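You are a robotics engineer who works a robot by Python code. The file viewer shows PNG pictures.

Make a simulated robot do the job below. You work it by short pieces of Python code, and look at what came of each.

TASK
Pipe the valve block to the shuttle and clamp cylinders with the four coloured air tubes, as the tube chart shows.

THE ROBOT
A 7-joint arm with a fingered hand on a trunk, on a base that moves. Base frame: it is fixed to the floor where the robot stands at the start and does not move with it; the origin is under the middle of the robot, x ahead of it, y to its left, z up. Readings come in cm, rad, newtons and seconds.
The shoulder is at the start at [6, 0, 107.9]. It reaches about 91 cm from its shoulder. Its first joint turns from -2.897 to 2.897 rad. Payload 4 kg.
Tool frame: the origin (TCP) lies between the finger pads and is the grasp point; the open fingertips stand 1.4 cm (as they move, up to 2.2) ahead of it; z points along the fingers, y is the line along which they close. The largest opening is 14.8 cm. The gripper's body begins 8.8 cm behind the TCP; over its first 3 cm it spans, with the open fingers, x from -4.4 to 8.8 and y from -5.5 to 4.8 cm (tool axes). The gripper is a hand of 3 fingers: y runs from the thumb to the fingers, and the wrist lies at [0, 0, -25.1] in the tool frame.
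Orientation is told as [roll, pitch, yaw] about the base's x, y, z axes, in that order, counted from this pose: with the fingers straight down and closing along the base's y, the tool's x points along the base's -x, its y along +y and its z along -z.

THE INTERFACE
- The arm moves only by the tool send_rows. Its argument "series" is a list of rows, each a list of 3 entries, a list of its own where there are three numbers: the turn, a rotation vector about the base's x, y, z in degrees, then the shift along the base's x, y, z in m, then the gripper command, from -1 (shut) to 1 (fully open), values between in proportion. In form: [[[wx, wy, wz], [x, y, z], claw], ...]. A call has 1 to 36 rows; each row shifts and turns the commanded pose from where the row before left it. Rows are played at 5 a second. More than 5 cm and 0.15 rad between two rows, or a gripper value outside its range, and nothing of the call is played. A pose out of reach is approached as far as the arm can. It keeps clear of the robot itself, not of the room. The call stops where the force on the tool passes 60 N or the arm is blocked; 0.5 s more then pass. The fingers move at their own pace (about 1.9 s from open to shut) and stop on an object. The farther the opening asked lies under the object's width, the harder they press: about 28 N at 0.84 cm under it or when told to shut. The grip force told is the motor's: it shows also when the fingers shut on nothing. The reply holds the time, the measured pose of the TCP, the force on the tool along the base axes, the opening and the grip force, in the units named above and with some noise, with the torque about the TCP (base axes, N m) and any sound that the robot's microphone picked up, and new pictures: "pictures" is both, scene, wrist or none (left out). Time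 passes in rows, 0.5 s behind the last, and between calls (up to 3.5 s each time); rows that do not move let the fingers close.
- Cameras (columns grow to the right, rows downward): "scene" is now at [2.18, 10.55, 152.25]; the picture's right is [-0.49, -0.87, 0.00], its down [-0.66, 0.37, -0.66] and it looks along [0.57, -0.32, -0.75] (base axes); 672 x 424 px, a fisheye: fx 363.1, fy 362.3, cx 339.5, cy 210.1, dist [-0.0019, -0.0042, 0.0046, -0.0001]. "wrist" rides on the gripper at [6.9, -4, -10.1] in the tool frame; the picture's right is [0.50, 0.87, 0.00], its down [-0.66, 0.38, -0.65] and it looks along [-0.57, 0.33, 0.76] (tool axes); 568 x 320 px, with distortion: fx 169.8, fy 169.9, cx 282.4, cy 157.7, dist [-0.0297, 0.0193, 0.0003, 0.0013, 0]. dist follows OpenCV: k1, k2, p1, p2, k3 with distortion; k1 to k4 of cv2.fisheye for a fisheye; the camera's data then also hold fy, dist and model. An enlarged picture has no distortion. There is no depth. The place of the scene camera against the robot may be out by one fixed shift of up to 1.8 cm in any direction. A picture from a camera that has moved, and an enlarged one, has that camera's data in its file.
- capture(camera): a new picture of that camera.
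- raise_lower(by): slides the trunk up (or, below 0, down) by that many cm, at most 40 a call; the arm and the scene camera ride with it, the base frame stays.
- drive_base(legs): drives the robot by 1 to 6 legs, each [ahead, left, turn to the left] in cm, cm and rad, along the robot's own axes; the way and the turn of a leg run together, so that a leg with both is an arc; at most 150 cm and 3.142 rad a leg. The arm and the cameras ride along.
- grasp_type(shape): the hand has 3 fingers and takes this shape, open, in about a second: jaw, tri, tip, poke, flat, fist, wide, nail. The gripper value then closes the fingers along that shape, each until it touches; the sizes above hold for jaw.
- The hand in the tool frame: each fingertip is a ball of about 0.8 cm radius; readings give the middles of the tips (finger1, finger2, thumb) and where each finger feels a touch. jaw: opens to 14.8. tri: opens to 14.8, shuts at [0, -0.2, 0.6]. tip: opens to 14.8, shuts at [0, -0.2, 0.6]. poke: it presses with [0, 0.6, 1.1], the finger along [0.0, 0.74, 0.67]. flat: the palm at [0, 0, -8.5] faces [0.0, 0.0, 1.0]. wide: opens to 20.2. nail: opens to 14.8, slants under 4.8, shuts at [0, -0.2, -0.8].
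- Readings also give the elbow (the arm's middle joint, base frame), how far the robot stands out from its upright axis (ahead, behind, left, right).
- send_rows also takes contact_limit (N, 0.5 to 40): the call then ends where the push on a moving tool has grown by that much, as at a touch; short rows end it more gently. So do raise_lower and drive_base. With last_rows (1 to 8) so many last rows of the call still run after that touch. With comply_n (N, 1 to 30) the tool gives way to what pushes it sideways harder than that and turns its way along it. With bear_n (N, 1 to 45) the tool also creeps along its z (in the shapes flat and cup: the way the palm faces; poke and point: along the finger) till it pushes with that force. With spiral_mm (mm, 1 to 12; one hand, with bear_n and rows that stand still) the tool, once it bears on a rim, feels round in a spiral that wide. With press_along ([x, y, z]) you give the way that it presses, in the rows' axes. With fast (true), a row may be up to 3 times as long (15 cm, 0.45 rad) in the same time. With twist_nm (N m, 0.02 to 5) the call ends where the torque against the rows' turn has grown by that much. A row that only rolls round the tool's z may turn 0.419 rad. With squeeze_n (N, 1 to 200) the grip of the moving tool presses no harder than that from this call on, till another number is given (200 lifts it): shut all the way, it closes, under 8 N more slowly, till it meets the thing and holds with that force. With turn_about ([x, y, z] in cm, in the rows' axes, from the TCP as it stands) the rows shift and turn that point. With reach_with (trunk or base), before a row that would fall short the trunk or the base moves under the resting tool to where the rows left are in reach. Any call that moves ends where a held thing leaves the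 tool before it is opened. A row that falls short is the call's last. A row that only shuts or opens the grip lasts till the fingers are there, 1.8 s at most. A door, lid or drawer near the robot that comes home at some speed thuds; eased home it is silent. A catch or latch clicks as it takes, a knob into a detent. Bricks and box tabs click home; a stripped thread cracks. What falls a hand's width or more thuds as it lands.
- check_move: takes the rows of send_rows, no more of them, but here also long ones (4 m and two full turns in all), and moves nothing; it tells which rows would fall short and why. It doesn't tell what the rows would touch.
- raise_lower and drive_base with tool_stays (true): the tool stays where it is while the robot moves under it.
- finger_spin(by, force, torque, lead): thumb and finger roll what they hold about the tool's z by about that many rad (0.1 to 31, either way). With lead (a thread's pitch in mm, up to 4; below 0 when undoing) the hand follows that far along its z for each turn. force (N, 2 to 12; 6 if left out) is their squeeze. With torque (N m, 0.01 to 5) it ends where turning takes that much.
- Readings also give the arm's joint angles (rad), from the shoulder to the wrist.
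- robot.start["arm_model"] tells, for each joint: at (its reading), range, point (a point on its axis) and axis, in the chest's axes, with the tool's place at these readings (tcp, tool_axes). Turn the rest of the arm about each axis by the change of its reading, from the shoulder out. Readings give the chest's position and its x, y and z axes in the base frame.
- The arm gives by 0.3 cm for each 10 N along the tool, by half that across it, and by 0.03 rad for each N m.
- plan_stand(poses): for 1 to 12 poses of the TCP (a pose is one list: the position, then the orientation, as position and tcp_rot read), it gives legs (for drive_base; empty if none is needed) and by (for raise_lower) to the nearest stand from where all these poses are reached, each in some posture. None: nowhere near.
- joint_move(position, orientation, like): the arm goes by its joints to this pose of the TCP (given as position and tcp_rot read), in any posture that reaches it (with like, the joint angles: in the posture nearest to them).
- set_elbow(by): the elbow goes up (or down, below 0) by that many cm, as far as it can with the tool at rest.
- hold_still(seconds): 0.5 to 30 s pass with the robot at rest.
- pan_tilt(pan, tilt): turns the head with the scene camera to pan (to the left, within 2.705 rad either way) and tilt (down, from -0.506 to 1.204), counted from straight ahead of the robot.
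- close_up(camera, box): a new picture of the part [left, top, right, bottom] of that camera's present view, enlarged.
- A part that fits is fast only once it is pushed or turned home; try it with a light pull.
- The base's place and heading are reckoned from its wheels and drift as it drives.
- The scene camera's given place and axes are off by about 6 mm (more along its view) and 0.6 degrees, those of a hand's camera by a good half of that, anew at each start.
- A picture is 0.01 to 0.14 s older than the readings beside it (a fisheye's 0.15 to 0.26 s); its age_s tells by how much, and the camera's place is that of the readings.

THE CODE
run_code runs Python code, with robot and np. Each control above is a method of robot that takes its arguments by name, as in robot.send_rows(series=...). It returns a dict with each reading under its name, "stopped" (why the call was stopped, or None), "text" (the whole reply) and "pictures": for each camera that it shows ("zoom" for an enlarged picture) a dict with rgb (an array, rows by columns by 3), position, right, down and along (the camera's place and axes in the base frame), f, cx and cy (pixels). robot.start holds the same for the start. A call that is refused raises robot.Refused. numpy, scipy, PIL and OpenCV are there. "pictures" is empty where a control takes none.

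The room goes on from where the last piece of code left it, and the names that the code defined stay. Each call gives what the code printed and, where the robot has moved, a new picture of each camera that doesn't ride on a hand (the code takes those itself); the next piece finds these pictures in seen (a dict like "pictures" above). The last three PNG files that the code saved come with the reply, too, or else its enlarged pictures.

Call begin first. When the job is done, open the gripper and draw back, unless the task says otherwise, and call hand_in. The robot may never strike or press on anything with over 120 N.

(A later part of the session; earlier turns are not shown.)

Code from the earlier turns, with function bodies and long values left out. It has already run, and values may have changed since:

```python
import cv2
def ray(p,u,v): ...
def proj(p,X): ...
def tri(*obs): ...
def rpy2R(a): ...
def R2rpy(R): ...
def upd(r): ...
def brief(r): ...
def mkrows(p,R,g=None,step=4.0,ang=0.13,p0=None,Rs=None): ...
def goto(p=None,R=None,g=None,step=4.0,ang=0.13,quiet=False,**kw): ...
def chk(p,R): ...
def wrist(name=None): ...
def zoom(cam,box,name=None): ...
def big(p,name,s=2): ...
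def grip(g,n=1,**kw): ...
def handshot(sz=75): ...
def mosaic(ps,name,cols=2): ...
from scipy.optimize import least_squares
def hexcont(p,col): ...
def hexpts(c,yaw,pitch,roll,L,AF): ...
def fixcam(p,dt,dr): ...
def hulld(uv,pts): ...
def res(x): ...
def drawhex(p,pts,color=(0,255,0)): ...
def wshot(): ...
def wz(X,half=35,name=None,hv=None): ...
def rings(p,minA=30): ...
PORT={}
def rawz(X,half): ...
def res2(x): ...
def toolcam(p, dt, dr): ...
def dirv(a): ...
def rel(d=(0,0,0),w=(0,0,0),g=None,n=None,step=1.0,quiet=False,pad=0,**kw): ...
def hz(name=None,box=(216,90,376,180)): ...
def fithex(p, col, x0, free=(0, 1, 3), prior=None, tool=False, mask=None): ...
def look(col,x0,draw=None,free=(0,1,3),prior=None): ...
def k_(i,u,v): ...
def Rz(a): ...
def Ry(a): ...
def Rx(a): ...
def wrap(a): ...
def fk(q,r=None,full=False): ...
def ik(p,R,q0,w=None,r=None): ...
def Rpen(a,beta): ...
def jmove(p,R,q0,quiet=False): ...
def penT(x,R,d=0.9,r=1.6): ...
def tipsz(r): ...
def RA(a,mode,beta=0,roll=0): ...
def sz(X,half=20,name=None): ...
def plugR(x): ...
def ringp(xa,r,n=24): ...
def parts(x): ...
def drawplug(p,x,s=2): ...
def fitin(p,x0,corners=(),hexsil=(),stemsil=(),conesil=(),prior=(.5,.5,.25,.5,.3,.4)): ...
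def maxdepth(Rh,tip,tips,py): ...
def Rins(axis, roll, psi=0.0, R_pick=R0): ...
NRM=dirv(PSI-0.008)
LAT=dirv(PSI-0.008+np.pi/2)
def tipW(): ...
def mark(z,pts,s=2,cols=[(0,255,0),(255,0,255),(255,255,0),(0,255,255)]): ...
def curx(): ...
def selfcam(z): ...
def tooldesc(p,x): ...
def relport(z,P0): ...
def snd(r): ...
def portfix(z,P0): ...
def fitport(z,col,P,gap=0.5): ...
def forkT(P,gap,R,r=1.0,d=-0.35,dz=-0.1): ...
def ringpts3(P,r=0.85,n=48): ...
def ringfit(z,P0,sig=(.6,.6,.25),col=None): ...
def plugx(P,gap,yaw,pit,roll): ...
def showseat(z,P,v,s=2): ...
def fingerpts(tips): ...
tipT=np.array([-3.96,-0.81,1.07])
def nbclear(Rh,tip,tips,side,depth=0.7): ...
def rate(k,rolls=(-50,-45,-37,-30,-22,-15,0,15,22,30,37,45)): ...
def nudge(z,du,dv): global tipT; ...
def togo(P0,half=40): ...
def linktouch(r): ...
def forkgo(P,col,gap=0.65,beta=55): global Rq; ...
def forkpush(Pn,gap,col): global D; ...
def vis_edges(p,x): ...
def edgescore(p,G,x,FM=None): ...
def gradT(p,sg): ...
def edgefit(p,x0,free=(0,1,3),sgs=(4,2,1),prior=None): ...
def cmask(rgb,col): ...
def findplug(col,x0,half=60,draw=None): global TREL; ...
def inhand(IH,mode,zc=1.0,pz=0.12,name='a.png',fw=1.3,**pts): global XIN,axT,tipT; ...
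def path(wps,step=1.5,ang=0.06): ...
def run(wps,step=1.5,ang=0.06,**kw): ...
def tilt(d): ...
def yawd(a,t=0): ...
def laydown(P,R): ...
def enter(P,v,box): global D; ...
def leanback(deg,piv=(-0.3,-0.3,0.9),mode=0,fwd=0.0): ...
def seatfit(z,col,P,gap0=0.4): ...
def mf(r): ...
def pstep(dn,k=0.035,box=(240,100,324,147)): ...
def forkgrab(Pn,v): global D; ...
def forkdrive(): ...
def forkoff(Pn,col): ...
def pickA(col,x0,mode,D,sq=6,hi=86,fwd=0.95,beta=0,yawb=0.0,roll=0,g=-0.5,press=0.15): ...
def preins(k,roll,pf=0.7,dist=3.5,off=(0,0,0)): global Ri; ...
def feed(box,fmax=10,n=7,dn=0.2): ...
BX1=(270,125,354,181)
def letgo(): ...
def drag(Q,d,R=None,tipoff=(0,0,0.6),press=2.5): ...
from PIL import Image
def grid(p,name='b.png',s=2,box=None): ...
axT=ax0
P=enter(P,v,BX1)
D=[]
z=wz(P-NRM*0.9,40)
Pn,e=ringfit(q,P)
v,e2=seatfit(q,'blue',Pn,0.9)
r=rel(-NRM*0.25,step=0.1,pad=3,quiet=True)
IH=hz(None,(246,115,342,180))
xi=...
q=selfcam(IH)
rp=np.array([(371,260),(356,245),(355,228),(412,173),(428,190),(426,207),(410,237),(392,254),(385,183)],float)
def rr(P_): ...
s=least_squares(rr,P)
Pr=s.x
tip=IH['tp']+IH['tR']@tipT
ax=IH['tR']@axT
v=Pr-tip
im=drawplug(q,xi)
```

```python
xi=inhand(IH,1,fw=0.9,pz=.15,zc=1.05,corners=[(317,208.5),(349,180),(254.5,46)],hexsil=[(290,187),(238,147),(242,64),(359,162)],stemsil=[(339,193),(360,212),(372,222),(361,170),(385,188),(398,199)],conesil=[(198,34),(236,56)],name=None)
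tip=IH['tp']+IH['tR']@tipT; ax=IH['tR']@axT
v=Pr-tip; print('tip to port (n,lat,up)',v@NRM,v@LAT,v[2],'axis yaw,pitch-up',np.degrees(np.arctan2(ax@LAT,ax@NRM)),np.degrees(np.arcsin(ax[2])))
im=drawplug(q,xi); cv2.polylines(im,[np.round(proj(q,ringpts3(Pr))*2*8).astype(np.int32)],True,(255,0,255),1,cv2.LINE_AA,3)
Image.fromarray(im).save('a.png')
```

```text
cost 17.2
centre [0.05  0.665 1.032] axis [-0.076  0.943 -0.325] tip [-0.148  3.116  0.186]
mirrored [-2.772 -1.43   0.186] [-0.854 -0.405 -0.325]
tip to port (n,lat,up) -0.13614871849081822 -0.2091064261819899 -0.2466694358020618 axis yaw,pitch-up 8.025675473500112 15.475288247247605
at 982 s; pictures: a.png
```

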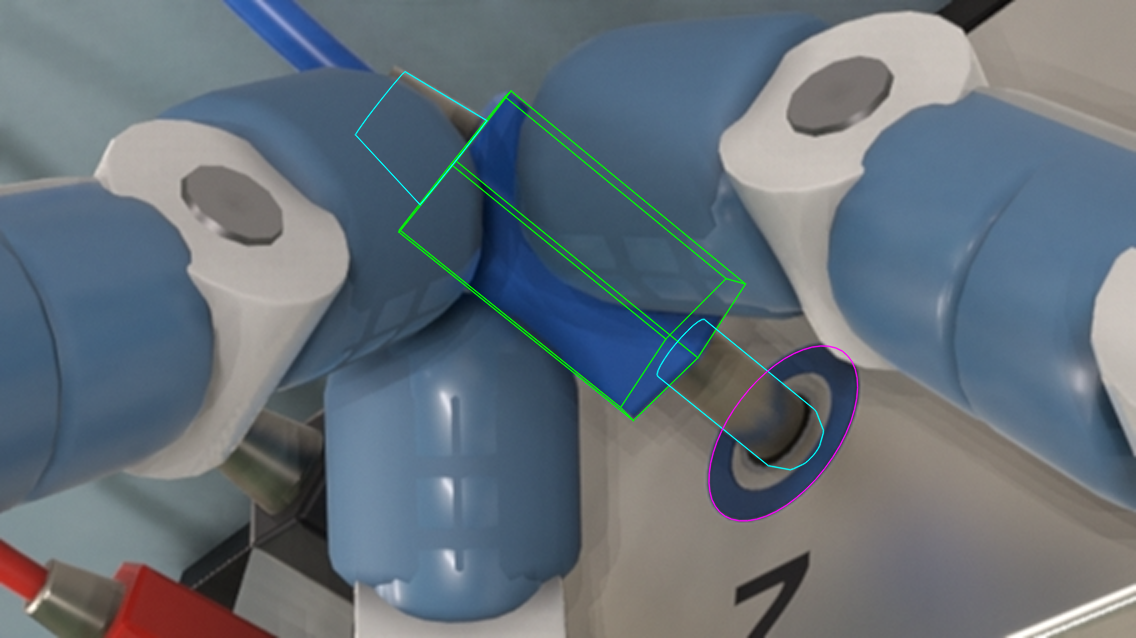

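```python
r=rel(-NRM*0.8,step=0.15,pad=2); 
r=rel(-NRM*6.5,step=0.6,pad=1,quiet=True)
Rl=RA(-0.25,1)
laydown([61.5,28.7],Rl)
goto([61.8,28.7,87],Rl,g=-0.5,quiet=True); rel(pad=2,quiet=True)
D=[]
big(wshot(),'b.png')
x=findplug('blue',[62.3,28.7,80.75,-0.0,0,0],draw=D)
mosaic(D,'a.png',1)
```

```text
t 984.0 pos [69.54, 27.29, 84.91] rot [-0.072, -0.217, -1.463] F [0.0, -0.2, -0.6] T [-0.01, 0.0, 0.02] w 1.41 ff 6.3 stop None {'touch': [[0.74, 0.74, 1.23], [-0.74, 0.54, 1.22], [-0.01, -0.63, 0.91]]}
t 991.0 pos [61.49, 28.47, 82.07] rot [-0.003, 0.003, -1.294] F [-0.3, 1.2, 1.1] T [0.02, -0.02, 0.01] w 1.42 ff 6.2 stop stopped in row 14: the force on the tool changed by as much as was asked; the commanded pose now lies on the row's line, as far along as the tool got {'touch': [[0.63, 0.65, 1.06], [-0.67, 0.55, 1.1], [-0.02, -0.48, 0.81]]}
plug [62.546 28.632 80.75   0.139] err 0.31 in tool [-0.204  0.653  6.365]
at 996 s; pictures: scene, b.png, a.png
```

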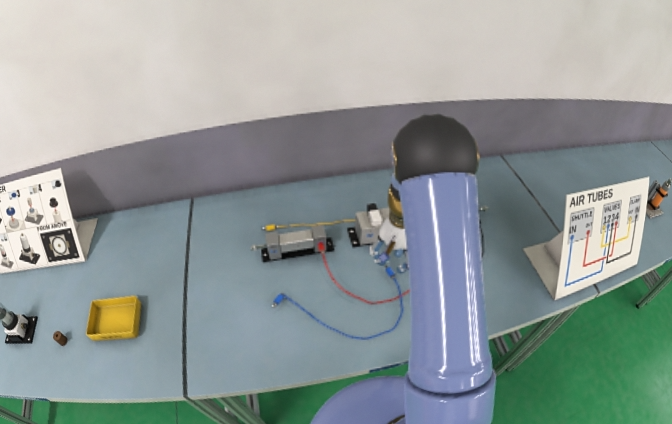

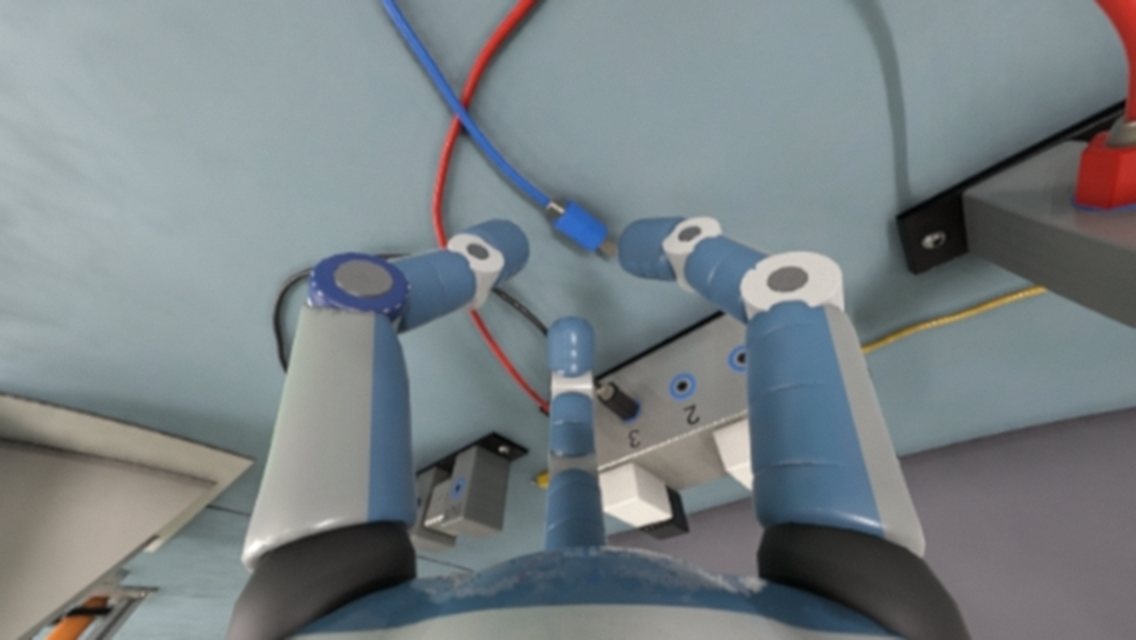

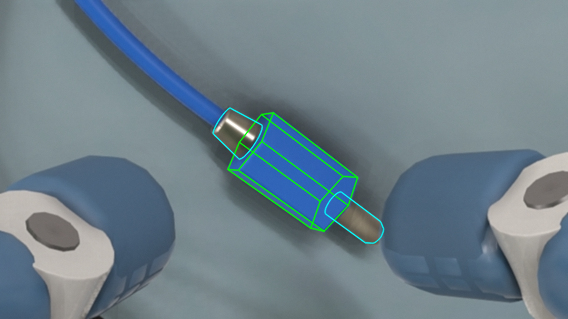

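```python
D=[]
x=pickA('blue',x,1,D,fwd=0.95,press=0.05)
for i in range(3):
    r=rel([0,0,0.1],pad=5,quiet=True); print(r['position'],r['mean force'],r['fingertips'],r['touch'])
    if r['mean force'][2]<0.6: break
D.append(hz()['rgb'])
r=rel([0,0,3],step=0.3,pad=8); print(r['fingertips'])
IH=hz(None,(238,115,334,180)); grid(IH)
mosaic([cv2.resize(d_,(568,320)) for d_ in D],'a.png')
```

```text
plug [62.513 28.639 80.75   0.139] err 0.30 in tool [ 0.066 -0.08   5.146]
plug [62.468 28.723 80.75   0.134] err 0.32 in tool [-0.01   1.092  2.545]
plug [62.559 28.58  80.75   0.137] err 0.31 in tool [-0.061  0.99   1.205]
  corr [-0.062  0.04   0.   ] fwd now 0.89
t 1002.5 pos [61.77, 27.95, 81.61] rot [0.006, -0.005, -0.902] F [0.1, -0.4, 0.7] T [-0.02, 0.04, 0.02] w 3.72 ff 0.2 stop stopped in row 7: the force on the tool changed by as much as was asked; the commanded pose now lies on the row's line, as far along as the tool got {'touch': [None, None, [0.32, -2.96, 1.48]]}
t 1004.0 pos [61.77, 27.96, 81.63] rot [0.006, -0.005, -0.902] F [-0.4, 0.9, 2.4] T [0.02, -0.01, 0.0] w 2.21 ff 0.0 stop stopped in row 4: the held thing left the tool; the commanded pose is now the measured one {'touch': [[1.67, 0.58, 1.39], [-1.88, 0.79, 1.5], [0.36, -2.13, 1.5]]}
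t 1006.3 pos [61.69, 28.03, 81.6] rot [0.008, -0.005, -0.901] F [-1.1, -0.2, 5.8] T [0.03, 0.03, 0.02] w 1.12 ff 5.2 stop None {'touch': [[1.13, 0.58, 1.0], [-0.38, 0.47, 0.67], [0.4, -0.73, 0.75]]}
[[1.48, 0.8, 0.68], [-1.04, 0.31, 0.45], [-0.05, -1.16, 0.49]] [80.92 81.16 81.1 ] [-0.45, 0.19, 6.52]
[61.66, 28.03, 81.63] [-0.1, -0.53, 3.76] [[1.46, 0.83, 0.68], [-1.04, 0.31, 0.45], [-0.05, -1.16, 0.49]] [[0.96, 0.68, 0.9], [-0.57, 0.45, 0.67], [0.42, -0.75, 0.81]]
[61.78, 28.09, 81.72] [0.01, 0.2, 1.97] [[1.45, 0.87, 0.67], [-1.04, 0.31, 0.45], [-0.05, -1.16, 0.49]] [[0.97, 0.63, 0.94], [-0.58, 0.45, 0.74], [0.45, -0.71, 0.75]]
[61.68, 27.94, 81.73] [-0.08, 0.06, 1.27] [[1.38, 0.79, 0.63], [-1.04, 0.31, 0.45], [-0.04, -1.15, 0.55]] [[0.85, 0.58, 0.93], [-0.53, 0.49, 0.87], [0.4, -0.67, 0.84]]
t 1014.2 pos [61.63, 27.99, 84.69] rot [0.006, -0.006, -0.903] F [-0.1, -0.2, 0.2] T [0.05, 0.01, 0.01] w 1.01 ff 5.8 stop None {'touch': [[0.85, 0.57, 0.9], [-0.5, 0.56, 1.03], [0.21, -0.46, 0.71]]}
[[1.3, 0.74, 0.61], [-1.02, 0.16, 0.43], [-0.04, -1.15, 0.55]]
at 1014 s; pictures: scene, b.png, a.png
```

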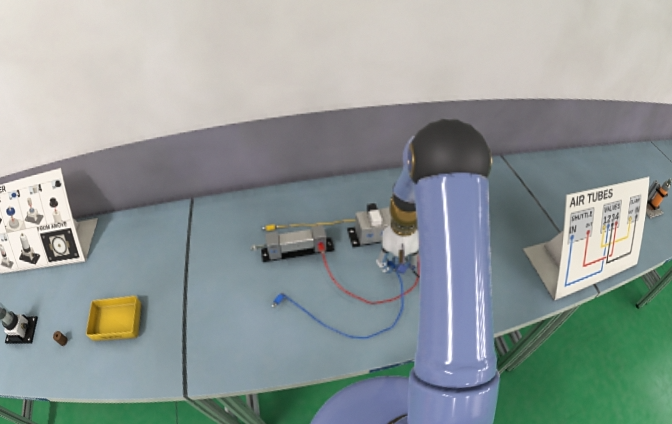

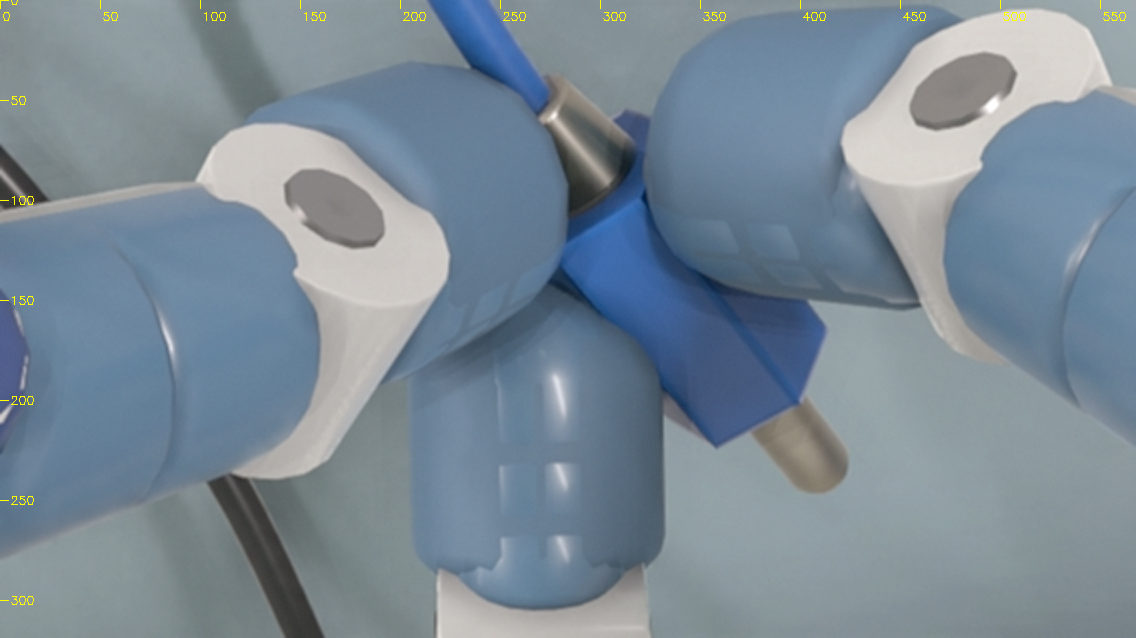

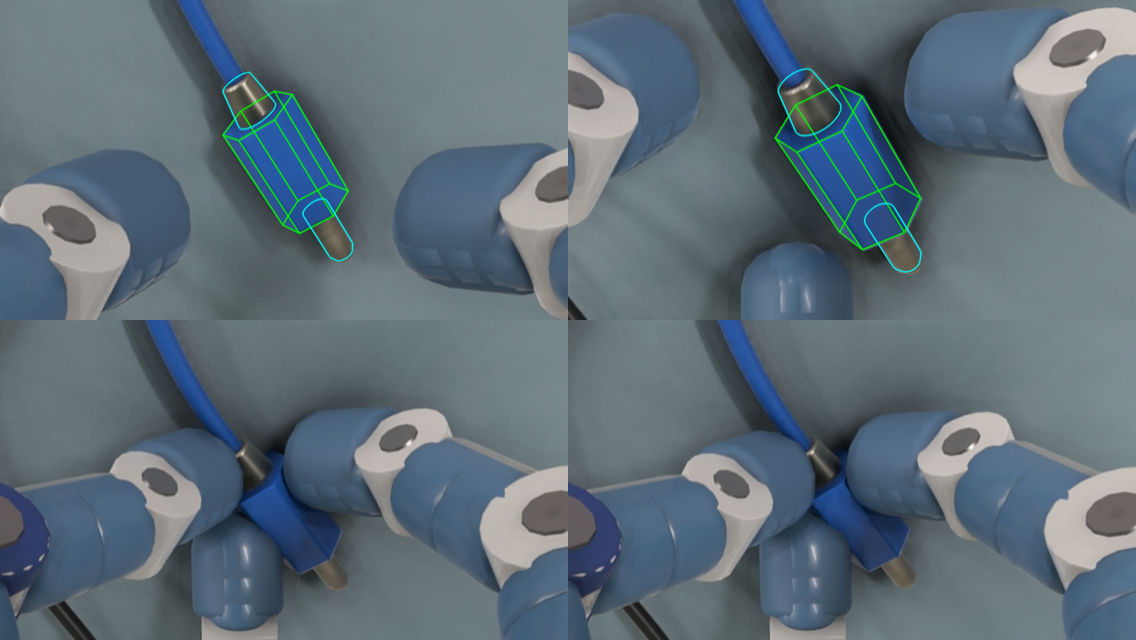

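```python
xi=inhand(IH,1,fw=1.1,pz=.15,zc=1.0,corners=[(358.5,223.5),(400.5,200),(413,164),(321,98),(281,130),(313,55)],hexsil=[(334,198),(380,212),(407,182)],stemsil=[(377,217),(397,240),(403,200),(421,222),(424,233),(410,246),(420,241)],conesil=[(279,38),(313,70),(269,58)])
rate('V2',(-45,-37,-30,-22,-15,-8,0))
```

```text
cost 60.4
centre [-0.214  1.15   1.288] axis [-0.41   0.911 -0.042] tip [-1.281  3.519  1.179]
mirrored [-3.688 -0.649  1.179] [-0.994 -0.1   -0.042]
(-45, -37, -30, -22, -15, -8, 0)
V2 [0.77 1.16 1.2  1.13 1.07 1.04 0.16]
nb -1 [2.29 2.09 1.91 1.71 1.52 1.26 0.93]
nb 1 [-1.57 -1.33 -0.93 -0.45 -0.03  0.36  0.76]
at 1014 s; pictures: a.png
```

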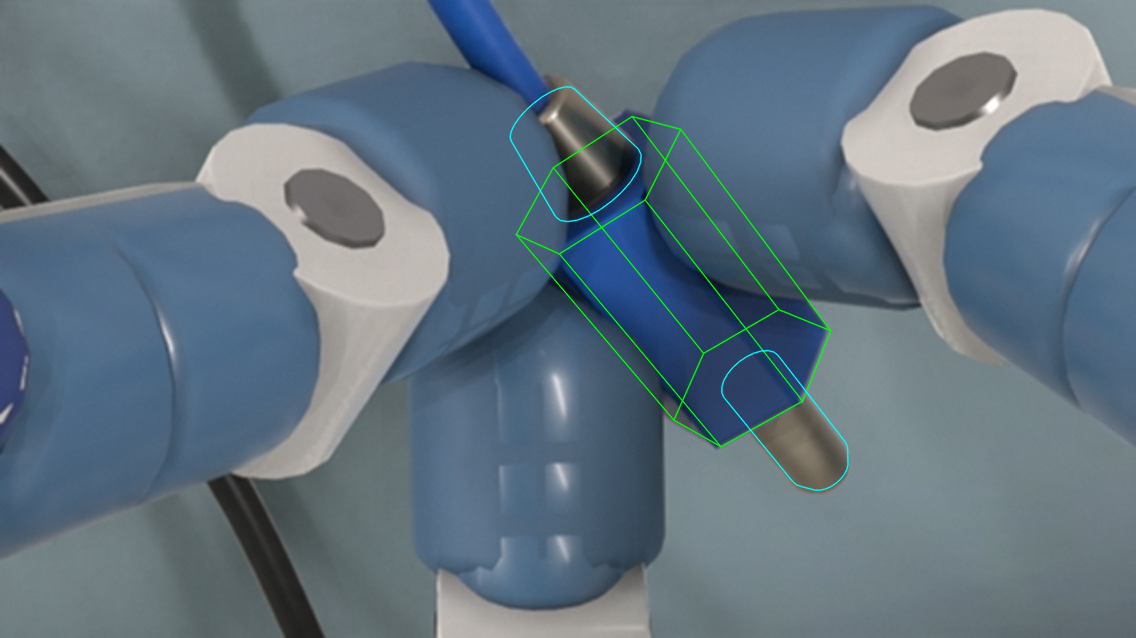

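```python
xi=inhand(IH,1,fw=1.1,pz=.15,zc=1.0,corners=[(358.5,223.5),(400.5,200),(413,164),(321,98),(281,130),(313,55)],hexsil=[(380,212),(407,182)],stemsil=[(377,217),(397,240),(403,200),(421,222),(424,233),(410,246),(420,241)],conesil=[(279,38),(313,70),(274,37)])
rate('V2',(-45,-37,-30,-22,-15,-8,0))
```

```text
cost 25.6
centre [-0.019  0.96   0.95 ] axis [-0.419  0.908 -0.017] tip [-1.109  3.32   0.904]
mirrored [-3.429 -0.699  0.904] [-0.996 -0.091 -0.017]
(-45, -37, -30, -22, -15, -8, 0)
V2 [ 0.55  0.92  0.89  0.85  0.83  0.62 -0.02]
nb -1 [1.92 1.73 1.57 1.4  1.2  0.96 0.62]
nb 1 [-1.64 -1.41 -1.02 -0.61 -0.23  0.16  0.56]
at 1014 s; pictures: a.png
```

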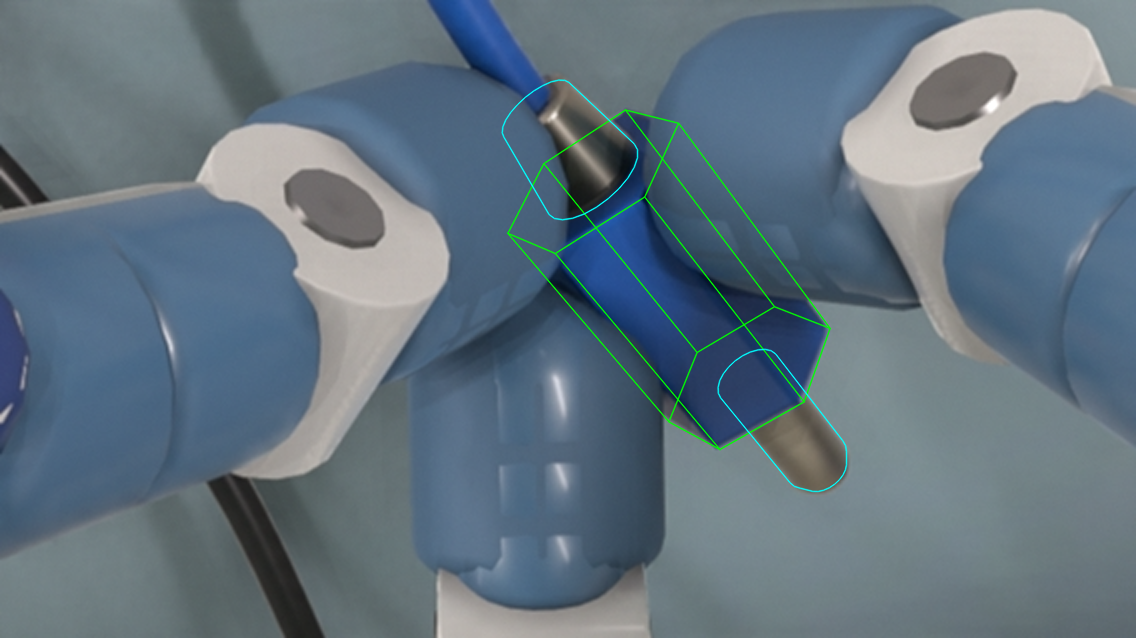

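```python
PORT['V2']=np.array([73.2,27.1,84.2])
z=preins('V2',-26,pf=1.0)
P,v,im=togo(PORT['V2'])
rel(v-NRM*1.1,step=0.4,pad=2,contact_limit=2.5)
P,v,im2=togo(P)
mosaic([cv2.resize(d_,(568*2,640)) for d_ in [im2]],'b.png',1)
```

```text
t 1016.5 pos [66.31, 27.59, 85.22] rot [-0.221, -0.399, -1.153] F [1.0, -0.6, 0.2] T [-0.02, -0.03, 0.01] w 1.01 ff 6.7 stop None {'touch': [[0.89, 0.43, 1.02], [-0.55, 0.5, 1.14], [0.25, -0.52, 0.72]]}
[-0.297, 1.019, -0.525, 1.55, -0.017, 0.675, -0.387] [[1.32, 0.75, 0.64], [-1.02, 0.16, 0.43], [-0.04, -1.15, 0.55]]
[137.591 300.153  37.188  10.501] [84.964 10.636 82.027]
[326.123 191.409  78.246  60.431] [73.18  27.167 84.203]
port [73.262 27.103 84.145] e 0.30 to go (n,lat,up) [ 3.58  -0.022  0.078]
t 1019.3 pos [68.81, 27.46, 85.28] rot [-0.221, -0.397, -1.151] F [0.0, 0.1, 0.4] T [0.0, -0.05, 0.02] w 1.01 ff 6.1 stop None {'touch': [[0.94, 0.5, 0.98], [-0.52, 0.53, 1.09], [0.24, -0.49, 0.75]]}
port [73.346 27.018 84.161] e 0.31 to go (n,lat,up) [ 1.096 -0.121 -0.063]
at 1019 s; pictures: scene, a.png, b.png
```

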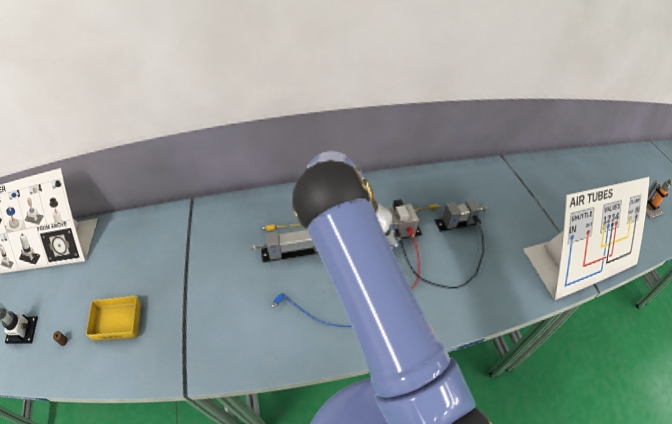

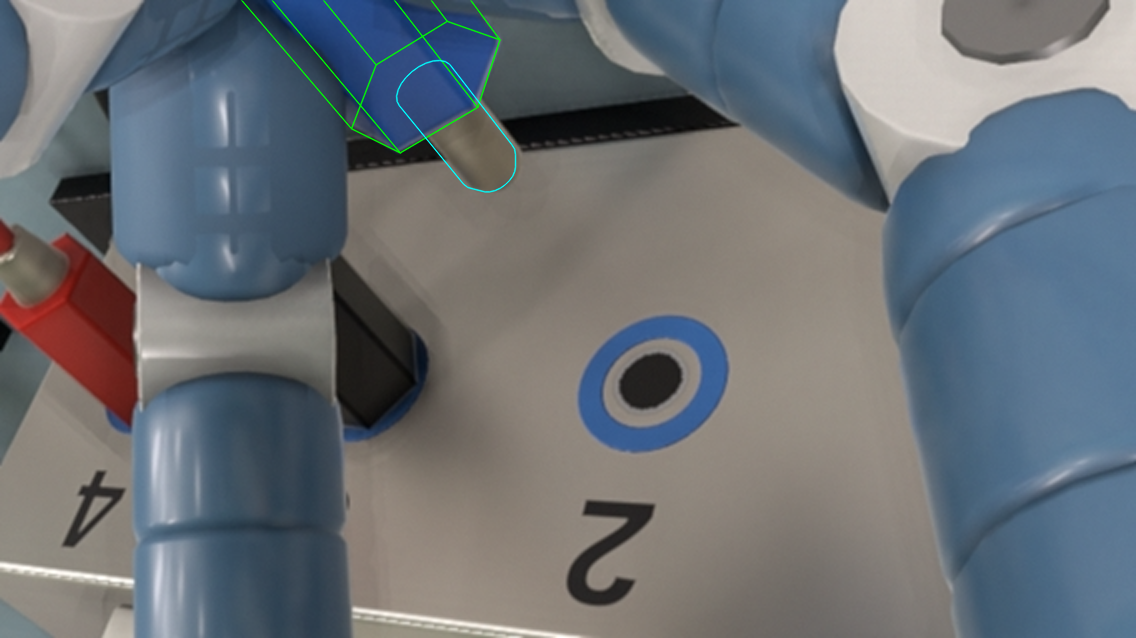

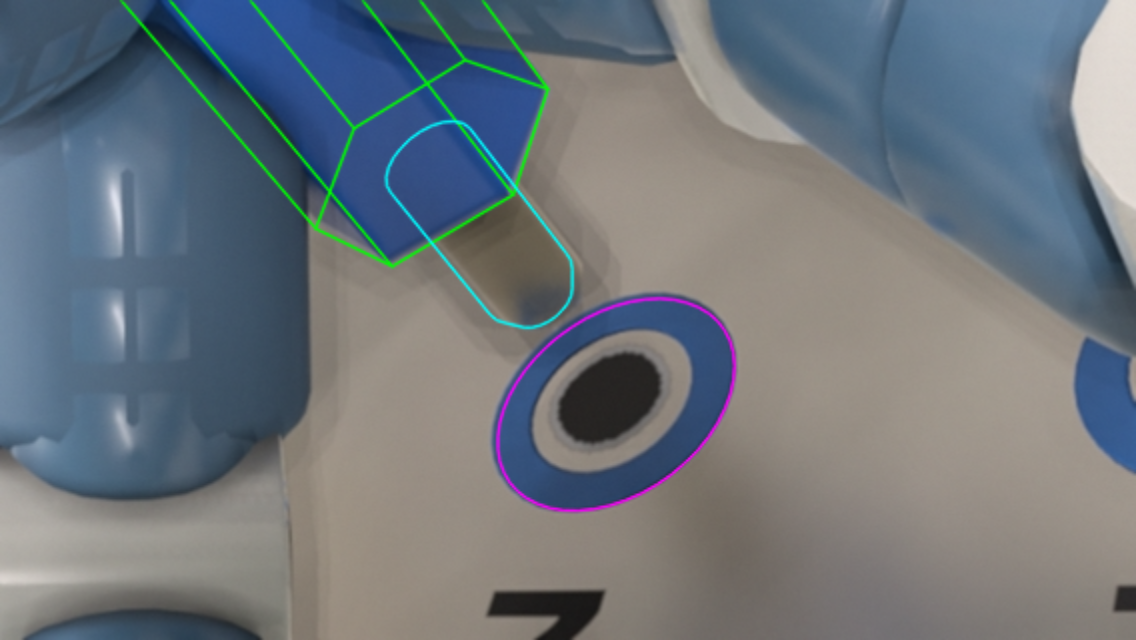

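```python
P=enter(P,v,BX1)
D0=D; D=[]
r=rel(pad=3,quiet=True); print(r['position'],r['mean force'])
r=feed(BX1,fmax=4.5,n=3,dn=0.17)
mosaic([cv2.resize(d_,(568,378)) for d_ in D],'b.png')
```

```text
port [73.186 27.005 84.169] e 0.42 to go (n,lat,up) [ 0.501 -0.035 -0.035]
t 1022.8 pos [69.6, 27.15, 85.09] rot [-0.221, -0.397, -1.151] F [-1.8, 0.6, 0.1] T [-0.02, 0.01, -0.02] w 1.0 ff 6.3 stop stopped in row 6: the force on the tool changed by as much as was asked; the commanded pose now lies on the row's line, as far along as the tool got {'touch': [[0.94, 0.56, 0.88], [-0.43, 0.39, 1.0], [0.09, -0.45, 0.64]]}
[69.6, 27.16, 85.1] [-1.76, 0.46, 0.12]
[69.69, 27.1, 85.32] [-4.2, -0.1, -0.12] [[1.28, 0.54, 0.58], [-0.86, 0.06, 0.37], [-0.04, -1.15, 0.55]] 6.0 [] None
    [[0.94, 0.37, 0.86], [-0.49, 0.33, 1.09], [0.11, -0.52, 0.6]]
[69.74, 27.12, 85.29] [-5.52, -0.1, 0.39] [[1.28, 0.54, 0.58], [-0.86, 0.06, 0.37], [-0.02, -1.07, 0.47]] 6.2 [] None
    [[0.9, 0.38, 0.79], [-0.5, 0.24, 1.08], [0.09, -0.57, 0.68]]
at 1026 s; pictures: scene, a.png, b.png
```

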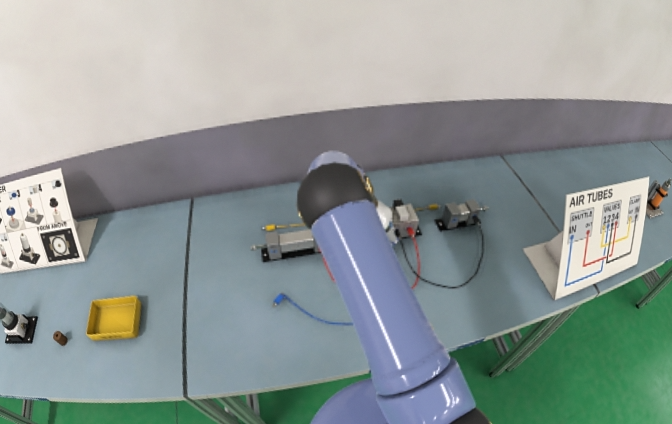

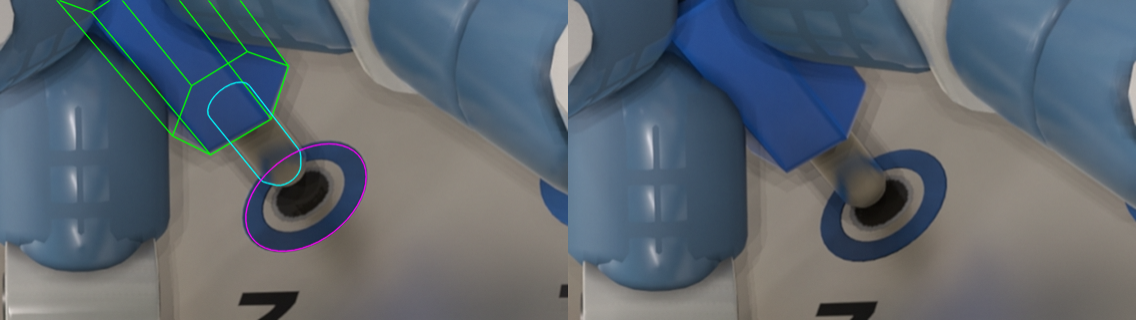

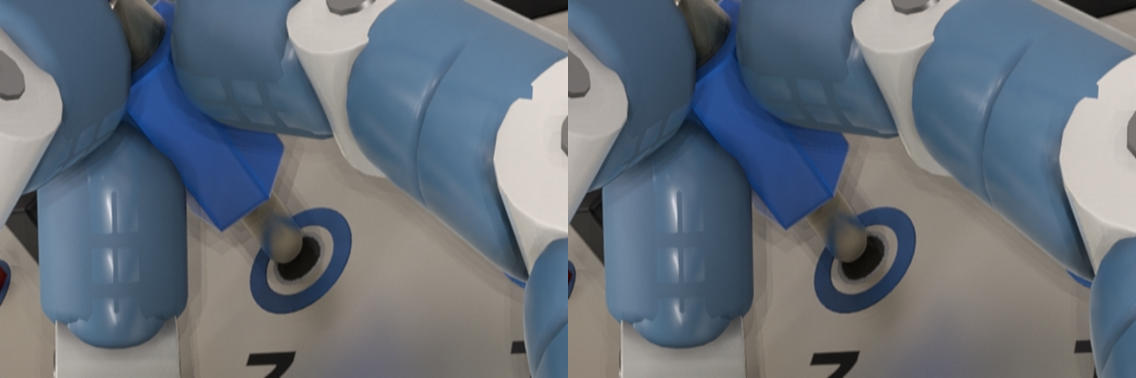

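```python
r=rel(-NRM*0.12,step=0.1,pad=3,quiet=True); print(r['position'],r['mean force'])
z=wz(P-NRM*0.5,24); q=selfcam(z); Pr,e=ringfit(q,P); print(Pr,e)
im=z['rgb'].copy(); cv2.polylines(im,[np.round(proj(q,ringpts3(Pr))*8).astype(np.int32)],True,(255,0,255),1,cv2.LINE_AA,3)
print(proj(q,Pr),proj(q,Pr-NRM*0.25),proj(q,Pr+[0,0,-0.3]),proj(q,Pr+LAT*0.3),proj(q,z['tp']+z['tR']@tipT))
grid({'rgb':im})
```

```text
[69.74, 27.12, 85.29] [-5.29, 0.13, 0.21]
[73.132 27.116 84.313] 0.43891299436367487
[[322.222 218.052]] [[305.809 196.932]] [[333.152 186.425]] [[357.634 214.372]] [[300.017 217.035]]
at 1027 s; pictures: scene, b.png
```

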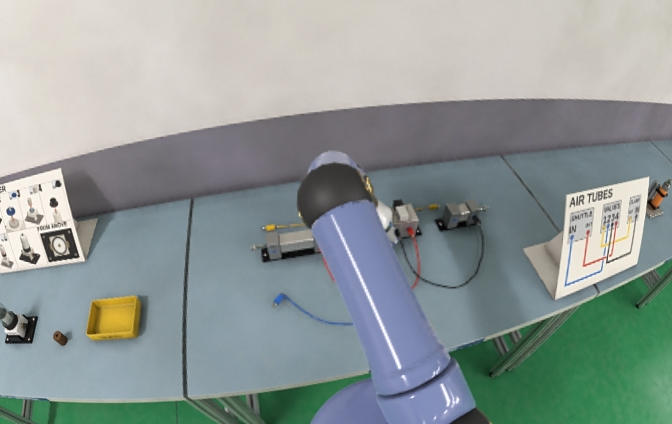

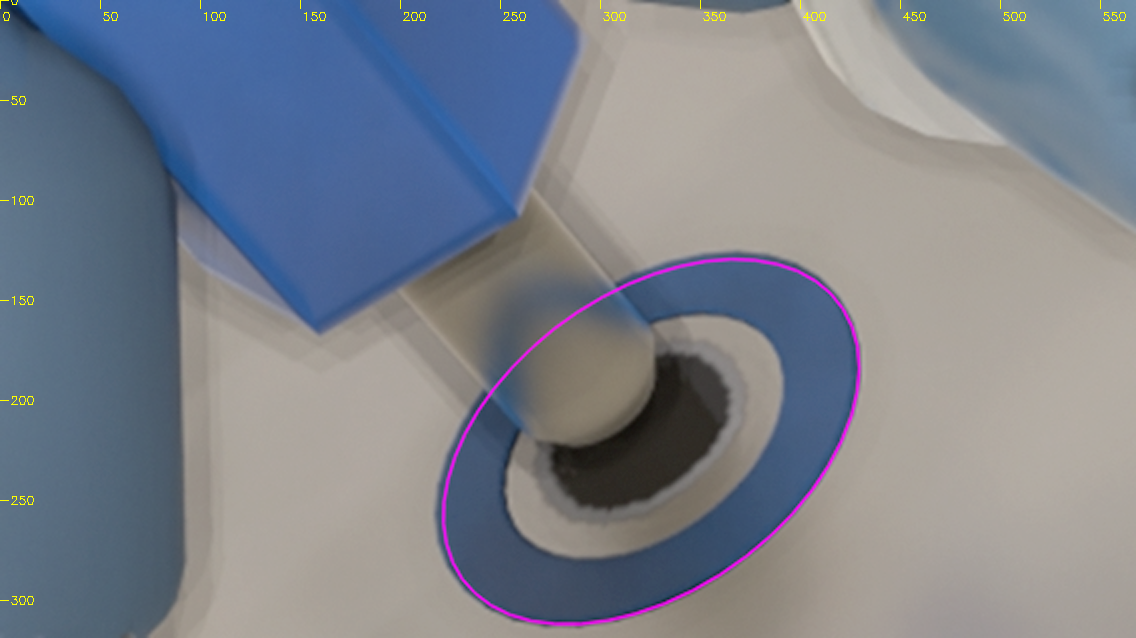

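```python
o,dd=ray(q,294,193); Tc=o+dd*((Pr-o)@NRM)/(dd@NRM); print('tip at',Tc,Pr-Tc)
tipOld=tipT.copy(); tipT=z['tR'].T@(Tc-z['tp']); print(tipOld,tipT)
r=rel(-NRM*0.65,step=0.2,pad=3,quiet=True); print(r['position'],r['mean force'],r['fingertips'])
r=rel(Pr-Tc,step=0.2,pad=3,quiet=True); print(r['position'],r['mean force'],r['fingertips'])
z=wz(P-NRM*0.5,24); q=selfcam(z); Pr,e=ringfit(q,P); print(Pr,e)
im=z['rgb'].copy(); cv2.polylines(im,[np.round(proj(q,ringpts3(Pr))*8).astype(np.int32)],True,(255,0,255),1,cv2.LINE_AA,3)
tp_=proj(q,z['tp']+z['tR']@tipT)[0]; cv2.circle(im,tuple(np.round(tp_).astype(int)),2,(255,0,0),-1)
for s_ in (0,.2,.4,.6,.8): cv2.circle(im,tuple(np.round(proj(q,Pr-NRM*s_)[0]).astype(int)),1,(0,255,0),-1)
v=Pr-(z['tp']+z['tR']@tipT); print(tp_,v@NRM,v@LAT,v[2])
grid({'rgb':im})
```

```text
tip at [73.114 26.779 84.034] [0.018 0.337 0.279]
[-1.109  3.32   0.904] [-1.073  3.271  1.11 ]
[69.21, 27.21, 85.04] [-0.02, 0.01, -0.27] [[1.33, 0.63, 0.61], [-1.02, 0.17, 0.43], [-0.01, -0.98, 0.52]]
[69.16, 27.63, 85.3] [-0.29, 0.11, -0.03] [[1.33, 0.63, 0.61], [-1.02, 0.17, 0.43], [-0.01, -0.98, 0.52]]
[73.076 27.262 84.146] 0.393612495490471
[305.626 157.629] 0.5388759689925339 -0.0027690510329922507 0.09286260094171439
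at 1030 s; pictures: scene, b.png
```

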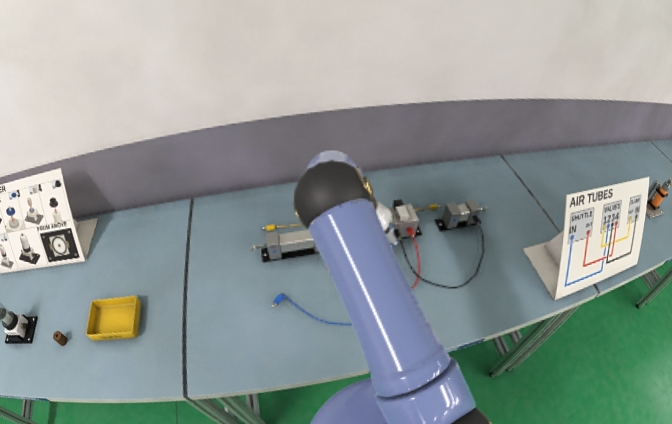

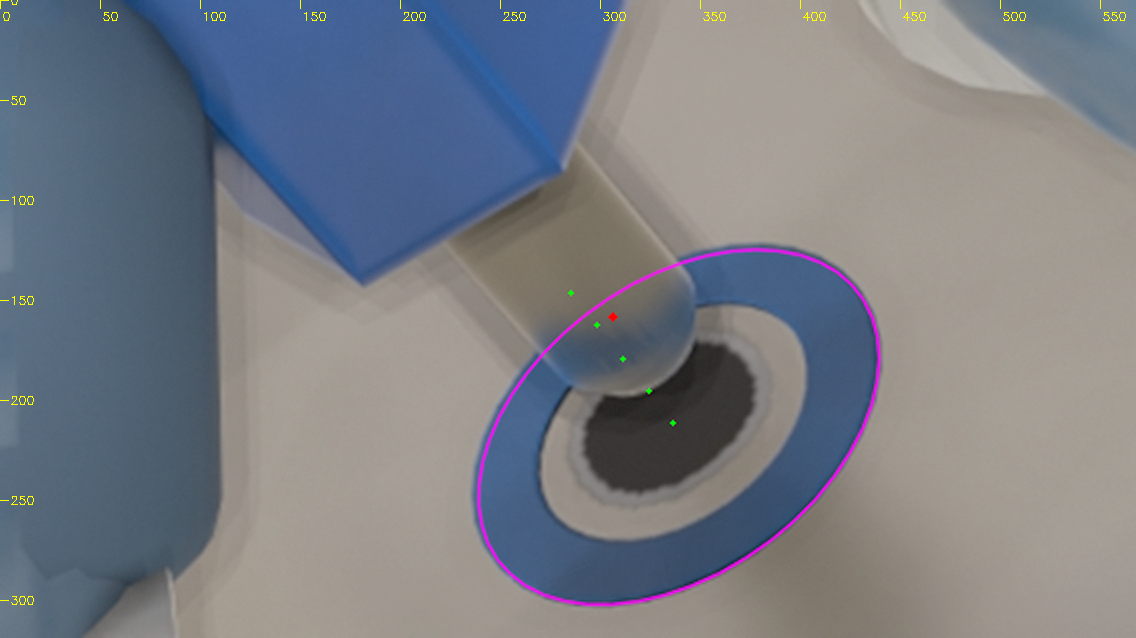

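```python
tipT=tipT+axT*0.12
r=rel([0,0,0.08],pad=1,quiet=True)
r=rel(NRM*0.75,step=0.1,pad=3,contact_limit=2.5)
r=rel(pad=3,quiet=True); print(r['position'],r['mean force'])
z=wz(P-NRM*0.5,24); grid(z)
```

```text
t 1032.2 pos [69.67, 27.57, 85.45] rot [-0.222, -0.396, -1.15] F [-1.6, -0.1, 0.1] T [0.02, 0.05, -0.02] w 0.98 ff 6.1 stop stopped in row 7: the force on the tool changed by as much as was asked; the commanded pose now lies on the row's line, as far along as the tool got {'touch': [[0.94, 0.4, 0.83], [-0.44, 0.43, 1.05], [0.1, -0.49, 0.65]]}
[69.67, 27.57, 85.45] [-1.55, -0.09, -0.17]
at 1033 s; pictures: scene, b.png
```

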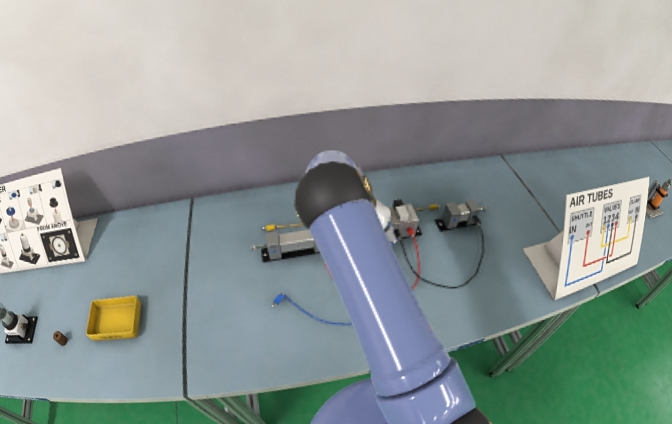

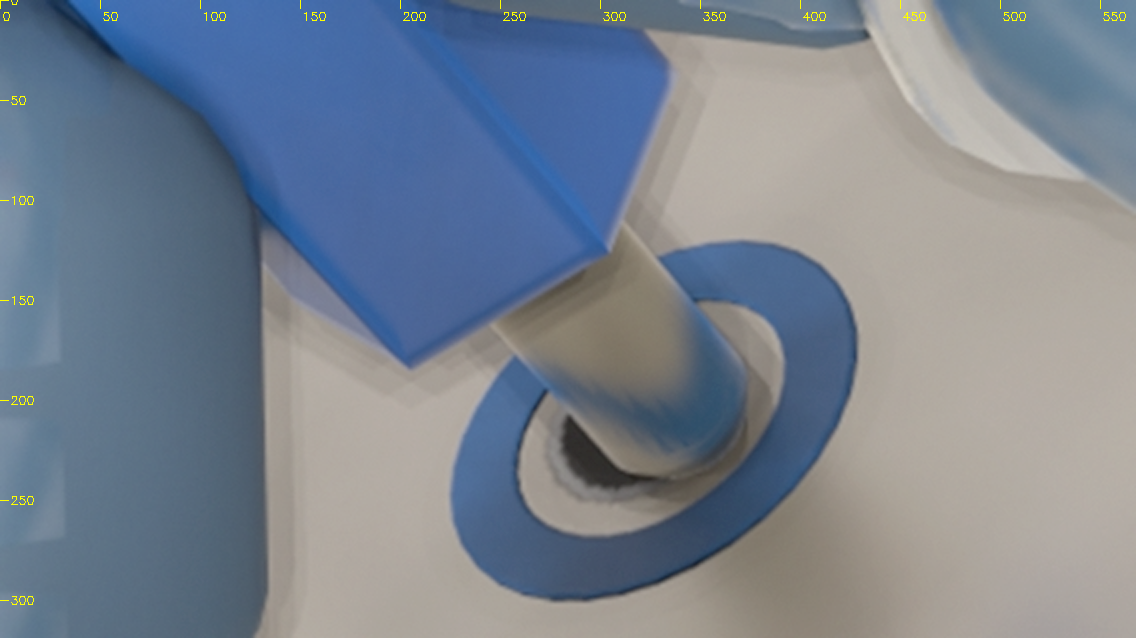

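```python
r=rel(-NRM*0.1,pad=1,quiet=True)
r=rel(-LAT*0.17,step=0.1,pad=3,quiet=True); print(r['position'],r['mean force'])
z1=wz(P-NRM*0.5,24)
r=rel(NRM*0.3,step=0.1,pad=3,quiet=True); print(r['position'],r['mean force'])
z=wz(P-NRM*0.5,24); mosaic([z1,z],'b.png')
```

```text
[69.48, 27.45, 85.61] [0.04, 0.04, 0.26]
[69.84, 27.42, 85.47] [-0.62, -0.29, -0.12]
at 1036 s; pictures: scene, b.png
```

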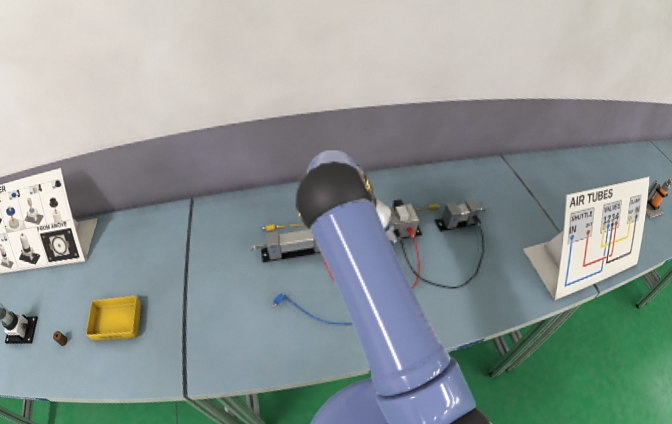

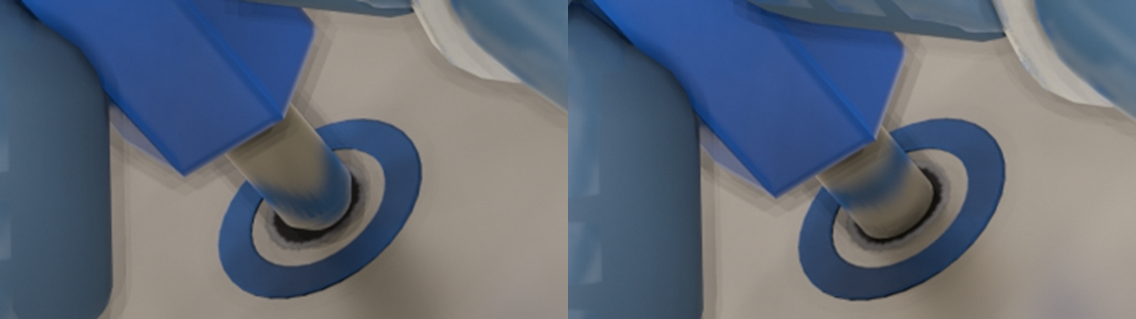

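```python
D=[]
r=feed(BX1,fmax=8,n=5,dn=0.18)
mosaic([cv2.resize(d_,(378,252)) for d_ in D],'a.png',3)
z=wz(P-NRM*0.5,24); grid(z)
```

```text
[69.86, 27.43, 85.72] [-1.49, -0.23, -0.62] [[1.36, 0.68, 0.59], [-1.02, 0.17, 0.43], [-0.01, -0.98, 0.52]] 5.9 [] None
    [[0.88, 0.48, 0.76], [-0.52, 0.44, 1.09], [0.1, -0.47, 0.8]]
[70.08, 27.35, 85.61] [-3.76, 0.29, 0.28] [[1.34, 0.54, 0.64], [-1.03, 0.1, 0.42], [-0.01, -0.98, 0.52]] 6.9 [] None
    [[0.82, 0.36, 0.9], [-0.49, 0.29, 1.13], [0.12, -0.47, 0.66]]
[70.14, 27.31, 85.56] [-6.24, 0.44, 1.24] [[1.34, 0.54, 0.64], [-0.94, -0.04, 0.44], [-0.01, -0.98, 0.52]] 6.0 [] None
    [[0.97, 0.33, 0.83], [-0.52, 0.23, 1.12], [0.13, -0.48, 0.68]]
[70.37, 27.42, 85.61] [-8.96, 0.47, 1.06] [[1.23, 0.56, 0.52], [-0.94, -0.04, 0.44], [-0.01, -1.12, 0.57]] 6.1 [] None
    [[0.97, 0.35, 0.79], [-0.48, 0.14, 1.07], [0.12, -0.58, 0.68]]
at 1040 s; pictures: scene, a.png, b.png
```

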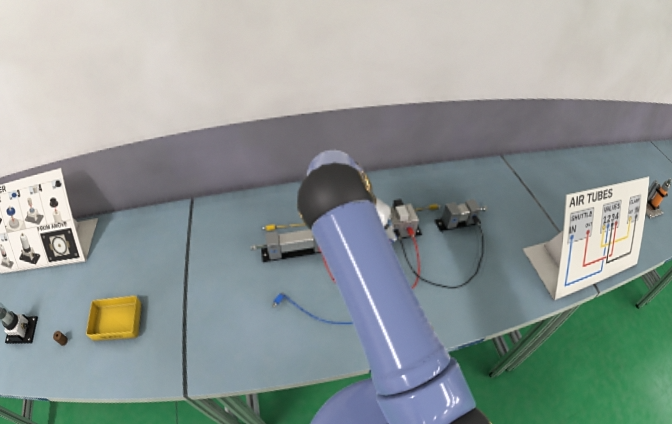

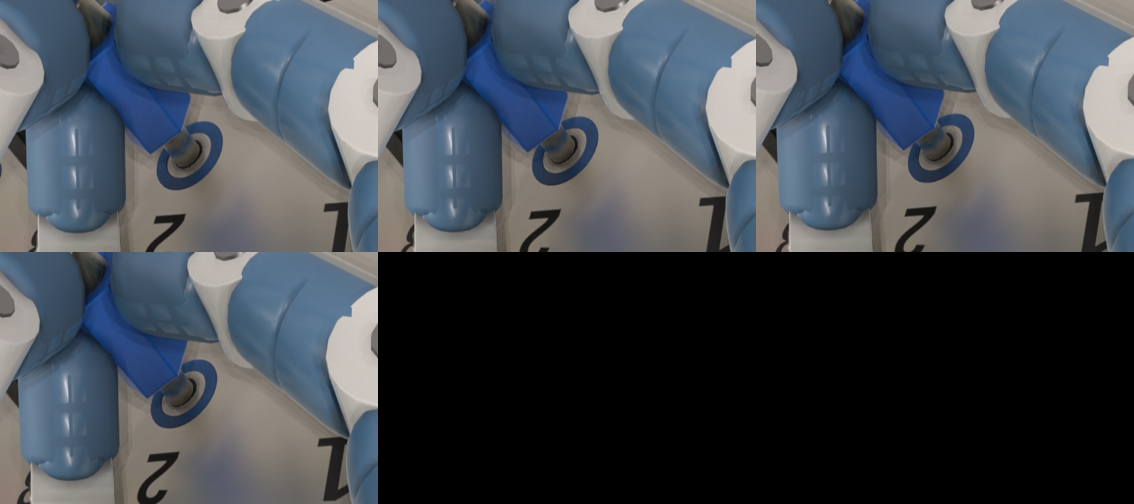

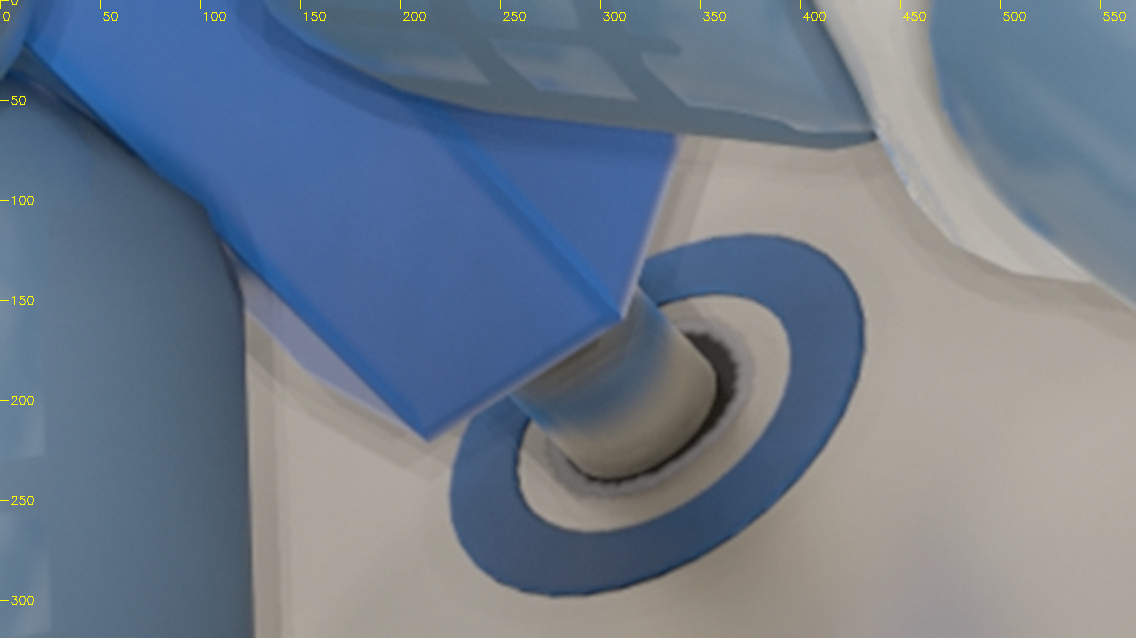

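```python
D=[]
for i in range(2):
    r=rel(np.array([0,0,-0.13])+LAT*0.06+NRM*0.03,step=0.08,pad=4,quiet=True); print(r['position'],r['mean force'],r['fingertips'],r['touch'])
    D.append(wz(P-NRM*0.5,24)['rgb'])
mosaic(D,'b.png')
```

```text
[70.4, 27.45, 85.58] [-8.81, 0.75, 3.69] [[1.23, 0.56, 0.52], [-0.92, -0.14, 0.44], [-0.01, -1.12, 0.57]] [[0.94, 0.3, 0.78], [-2.79, 1.8, -1.02], [0.08, -0.63, 0.63]]
[70.39, 27.48, 85.37] [-9.53, -0.73, 5.01] [[1.23, 0.56, 0.52], [-1.02, -0.07, 0.32], [-0.01, -1.12, 0.57]] [[0.81, 0.34, 0.82], [-2.83, 1.68, -1.04], [0.06, -0.55, 0.75]]
at 1043 s; pictures: scene, b.png
```

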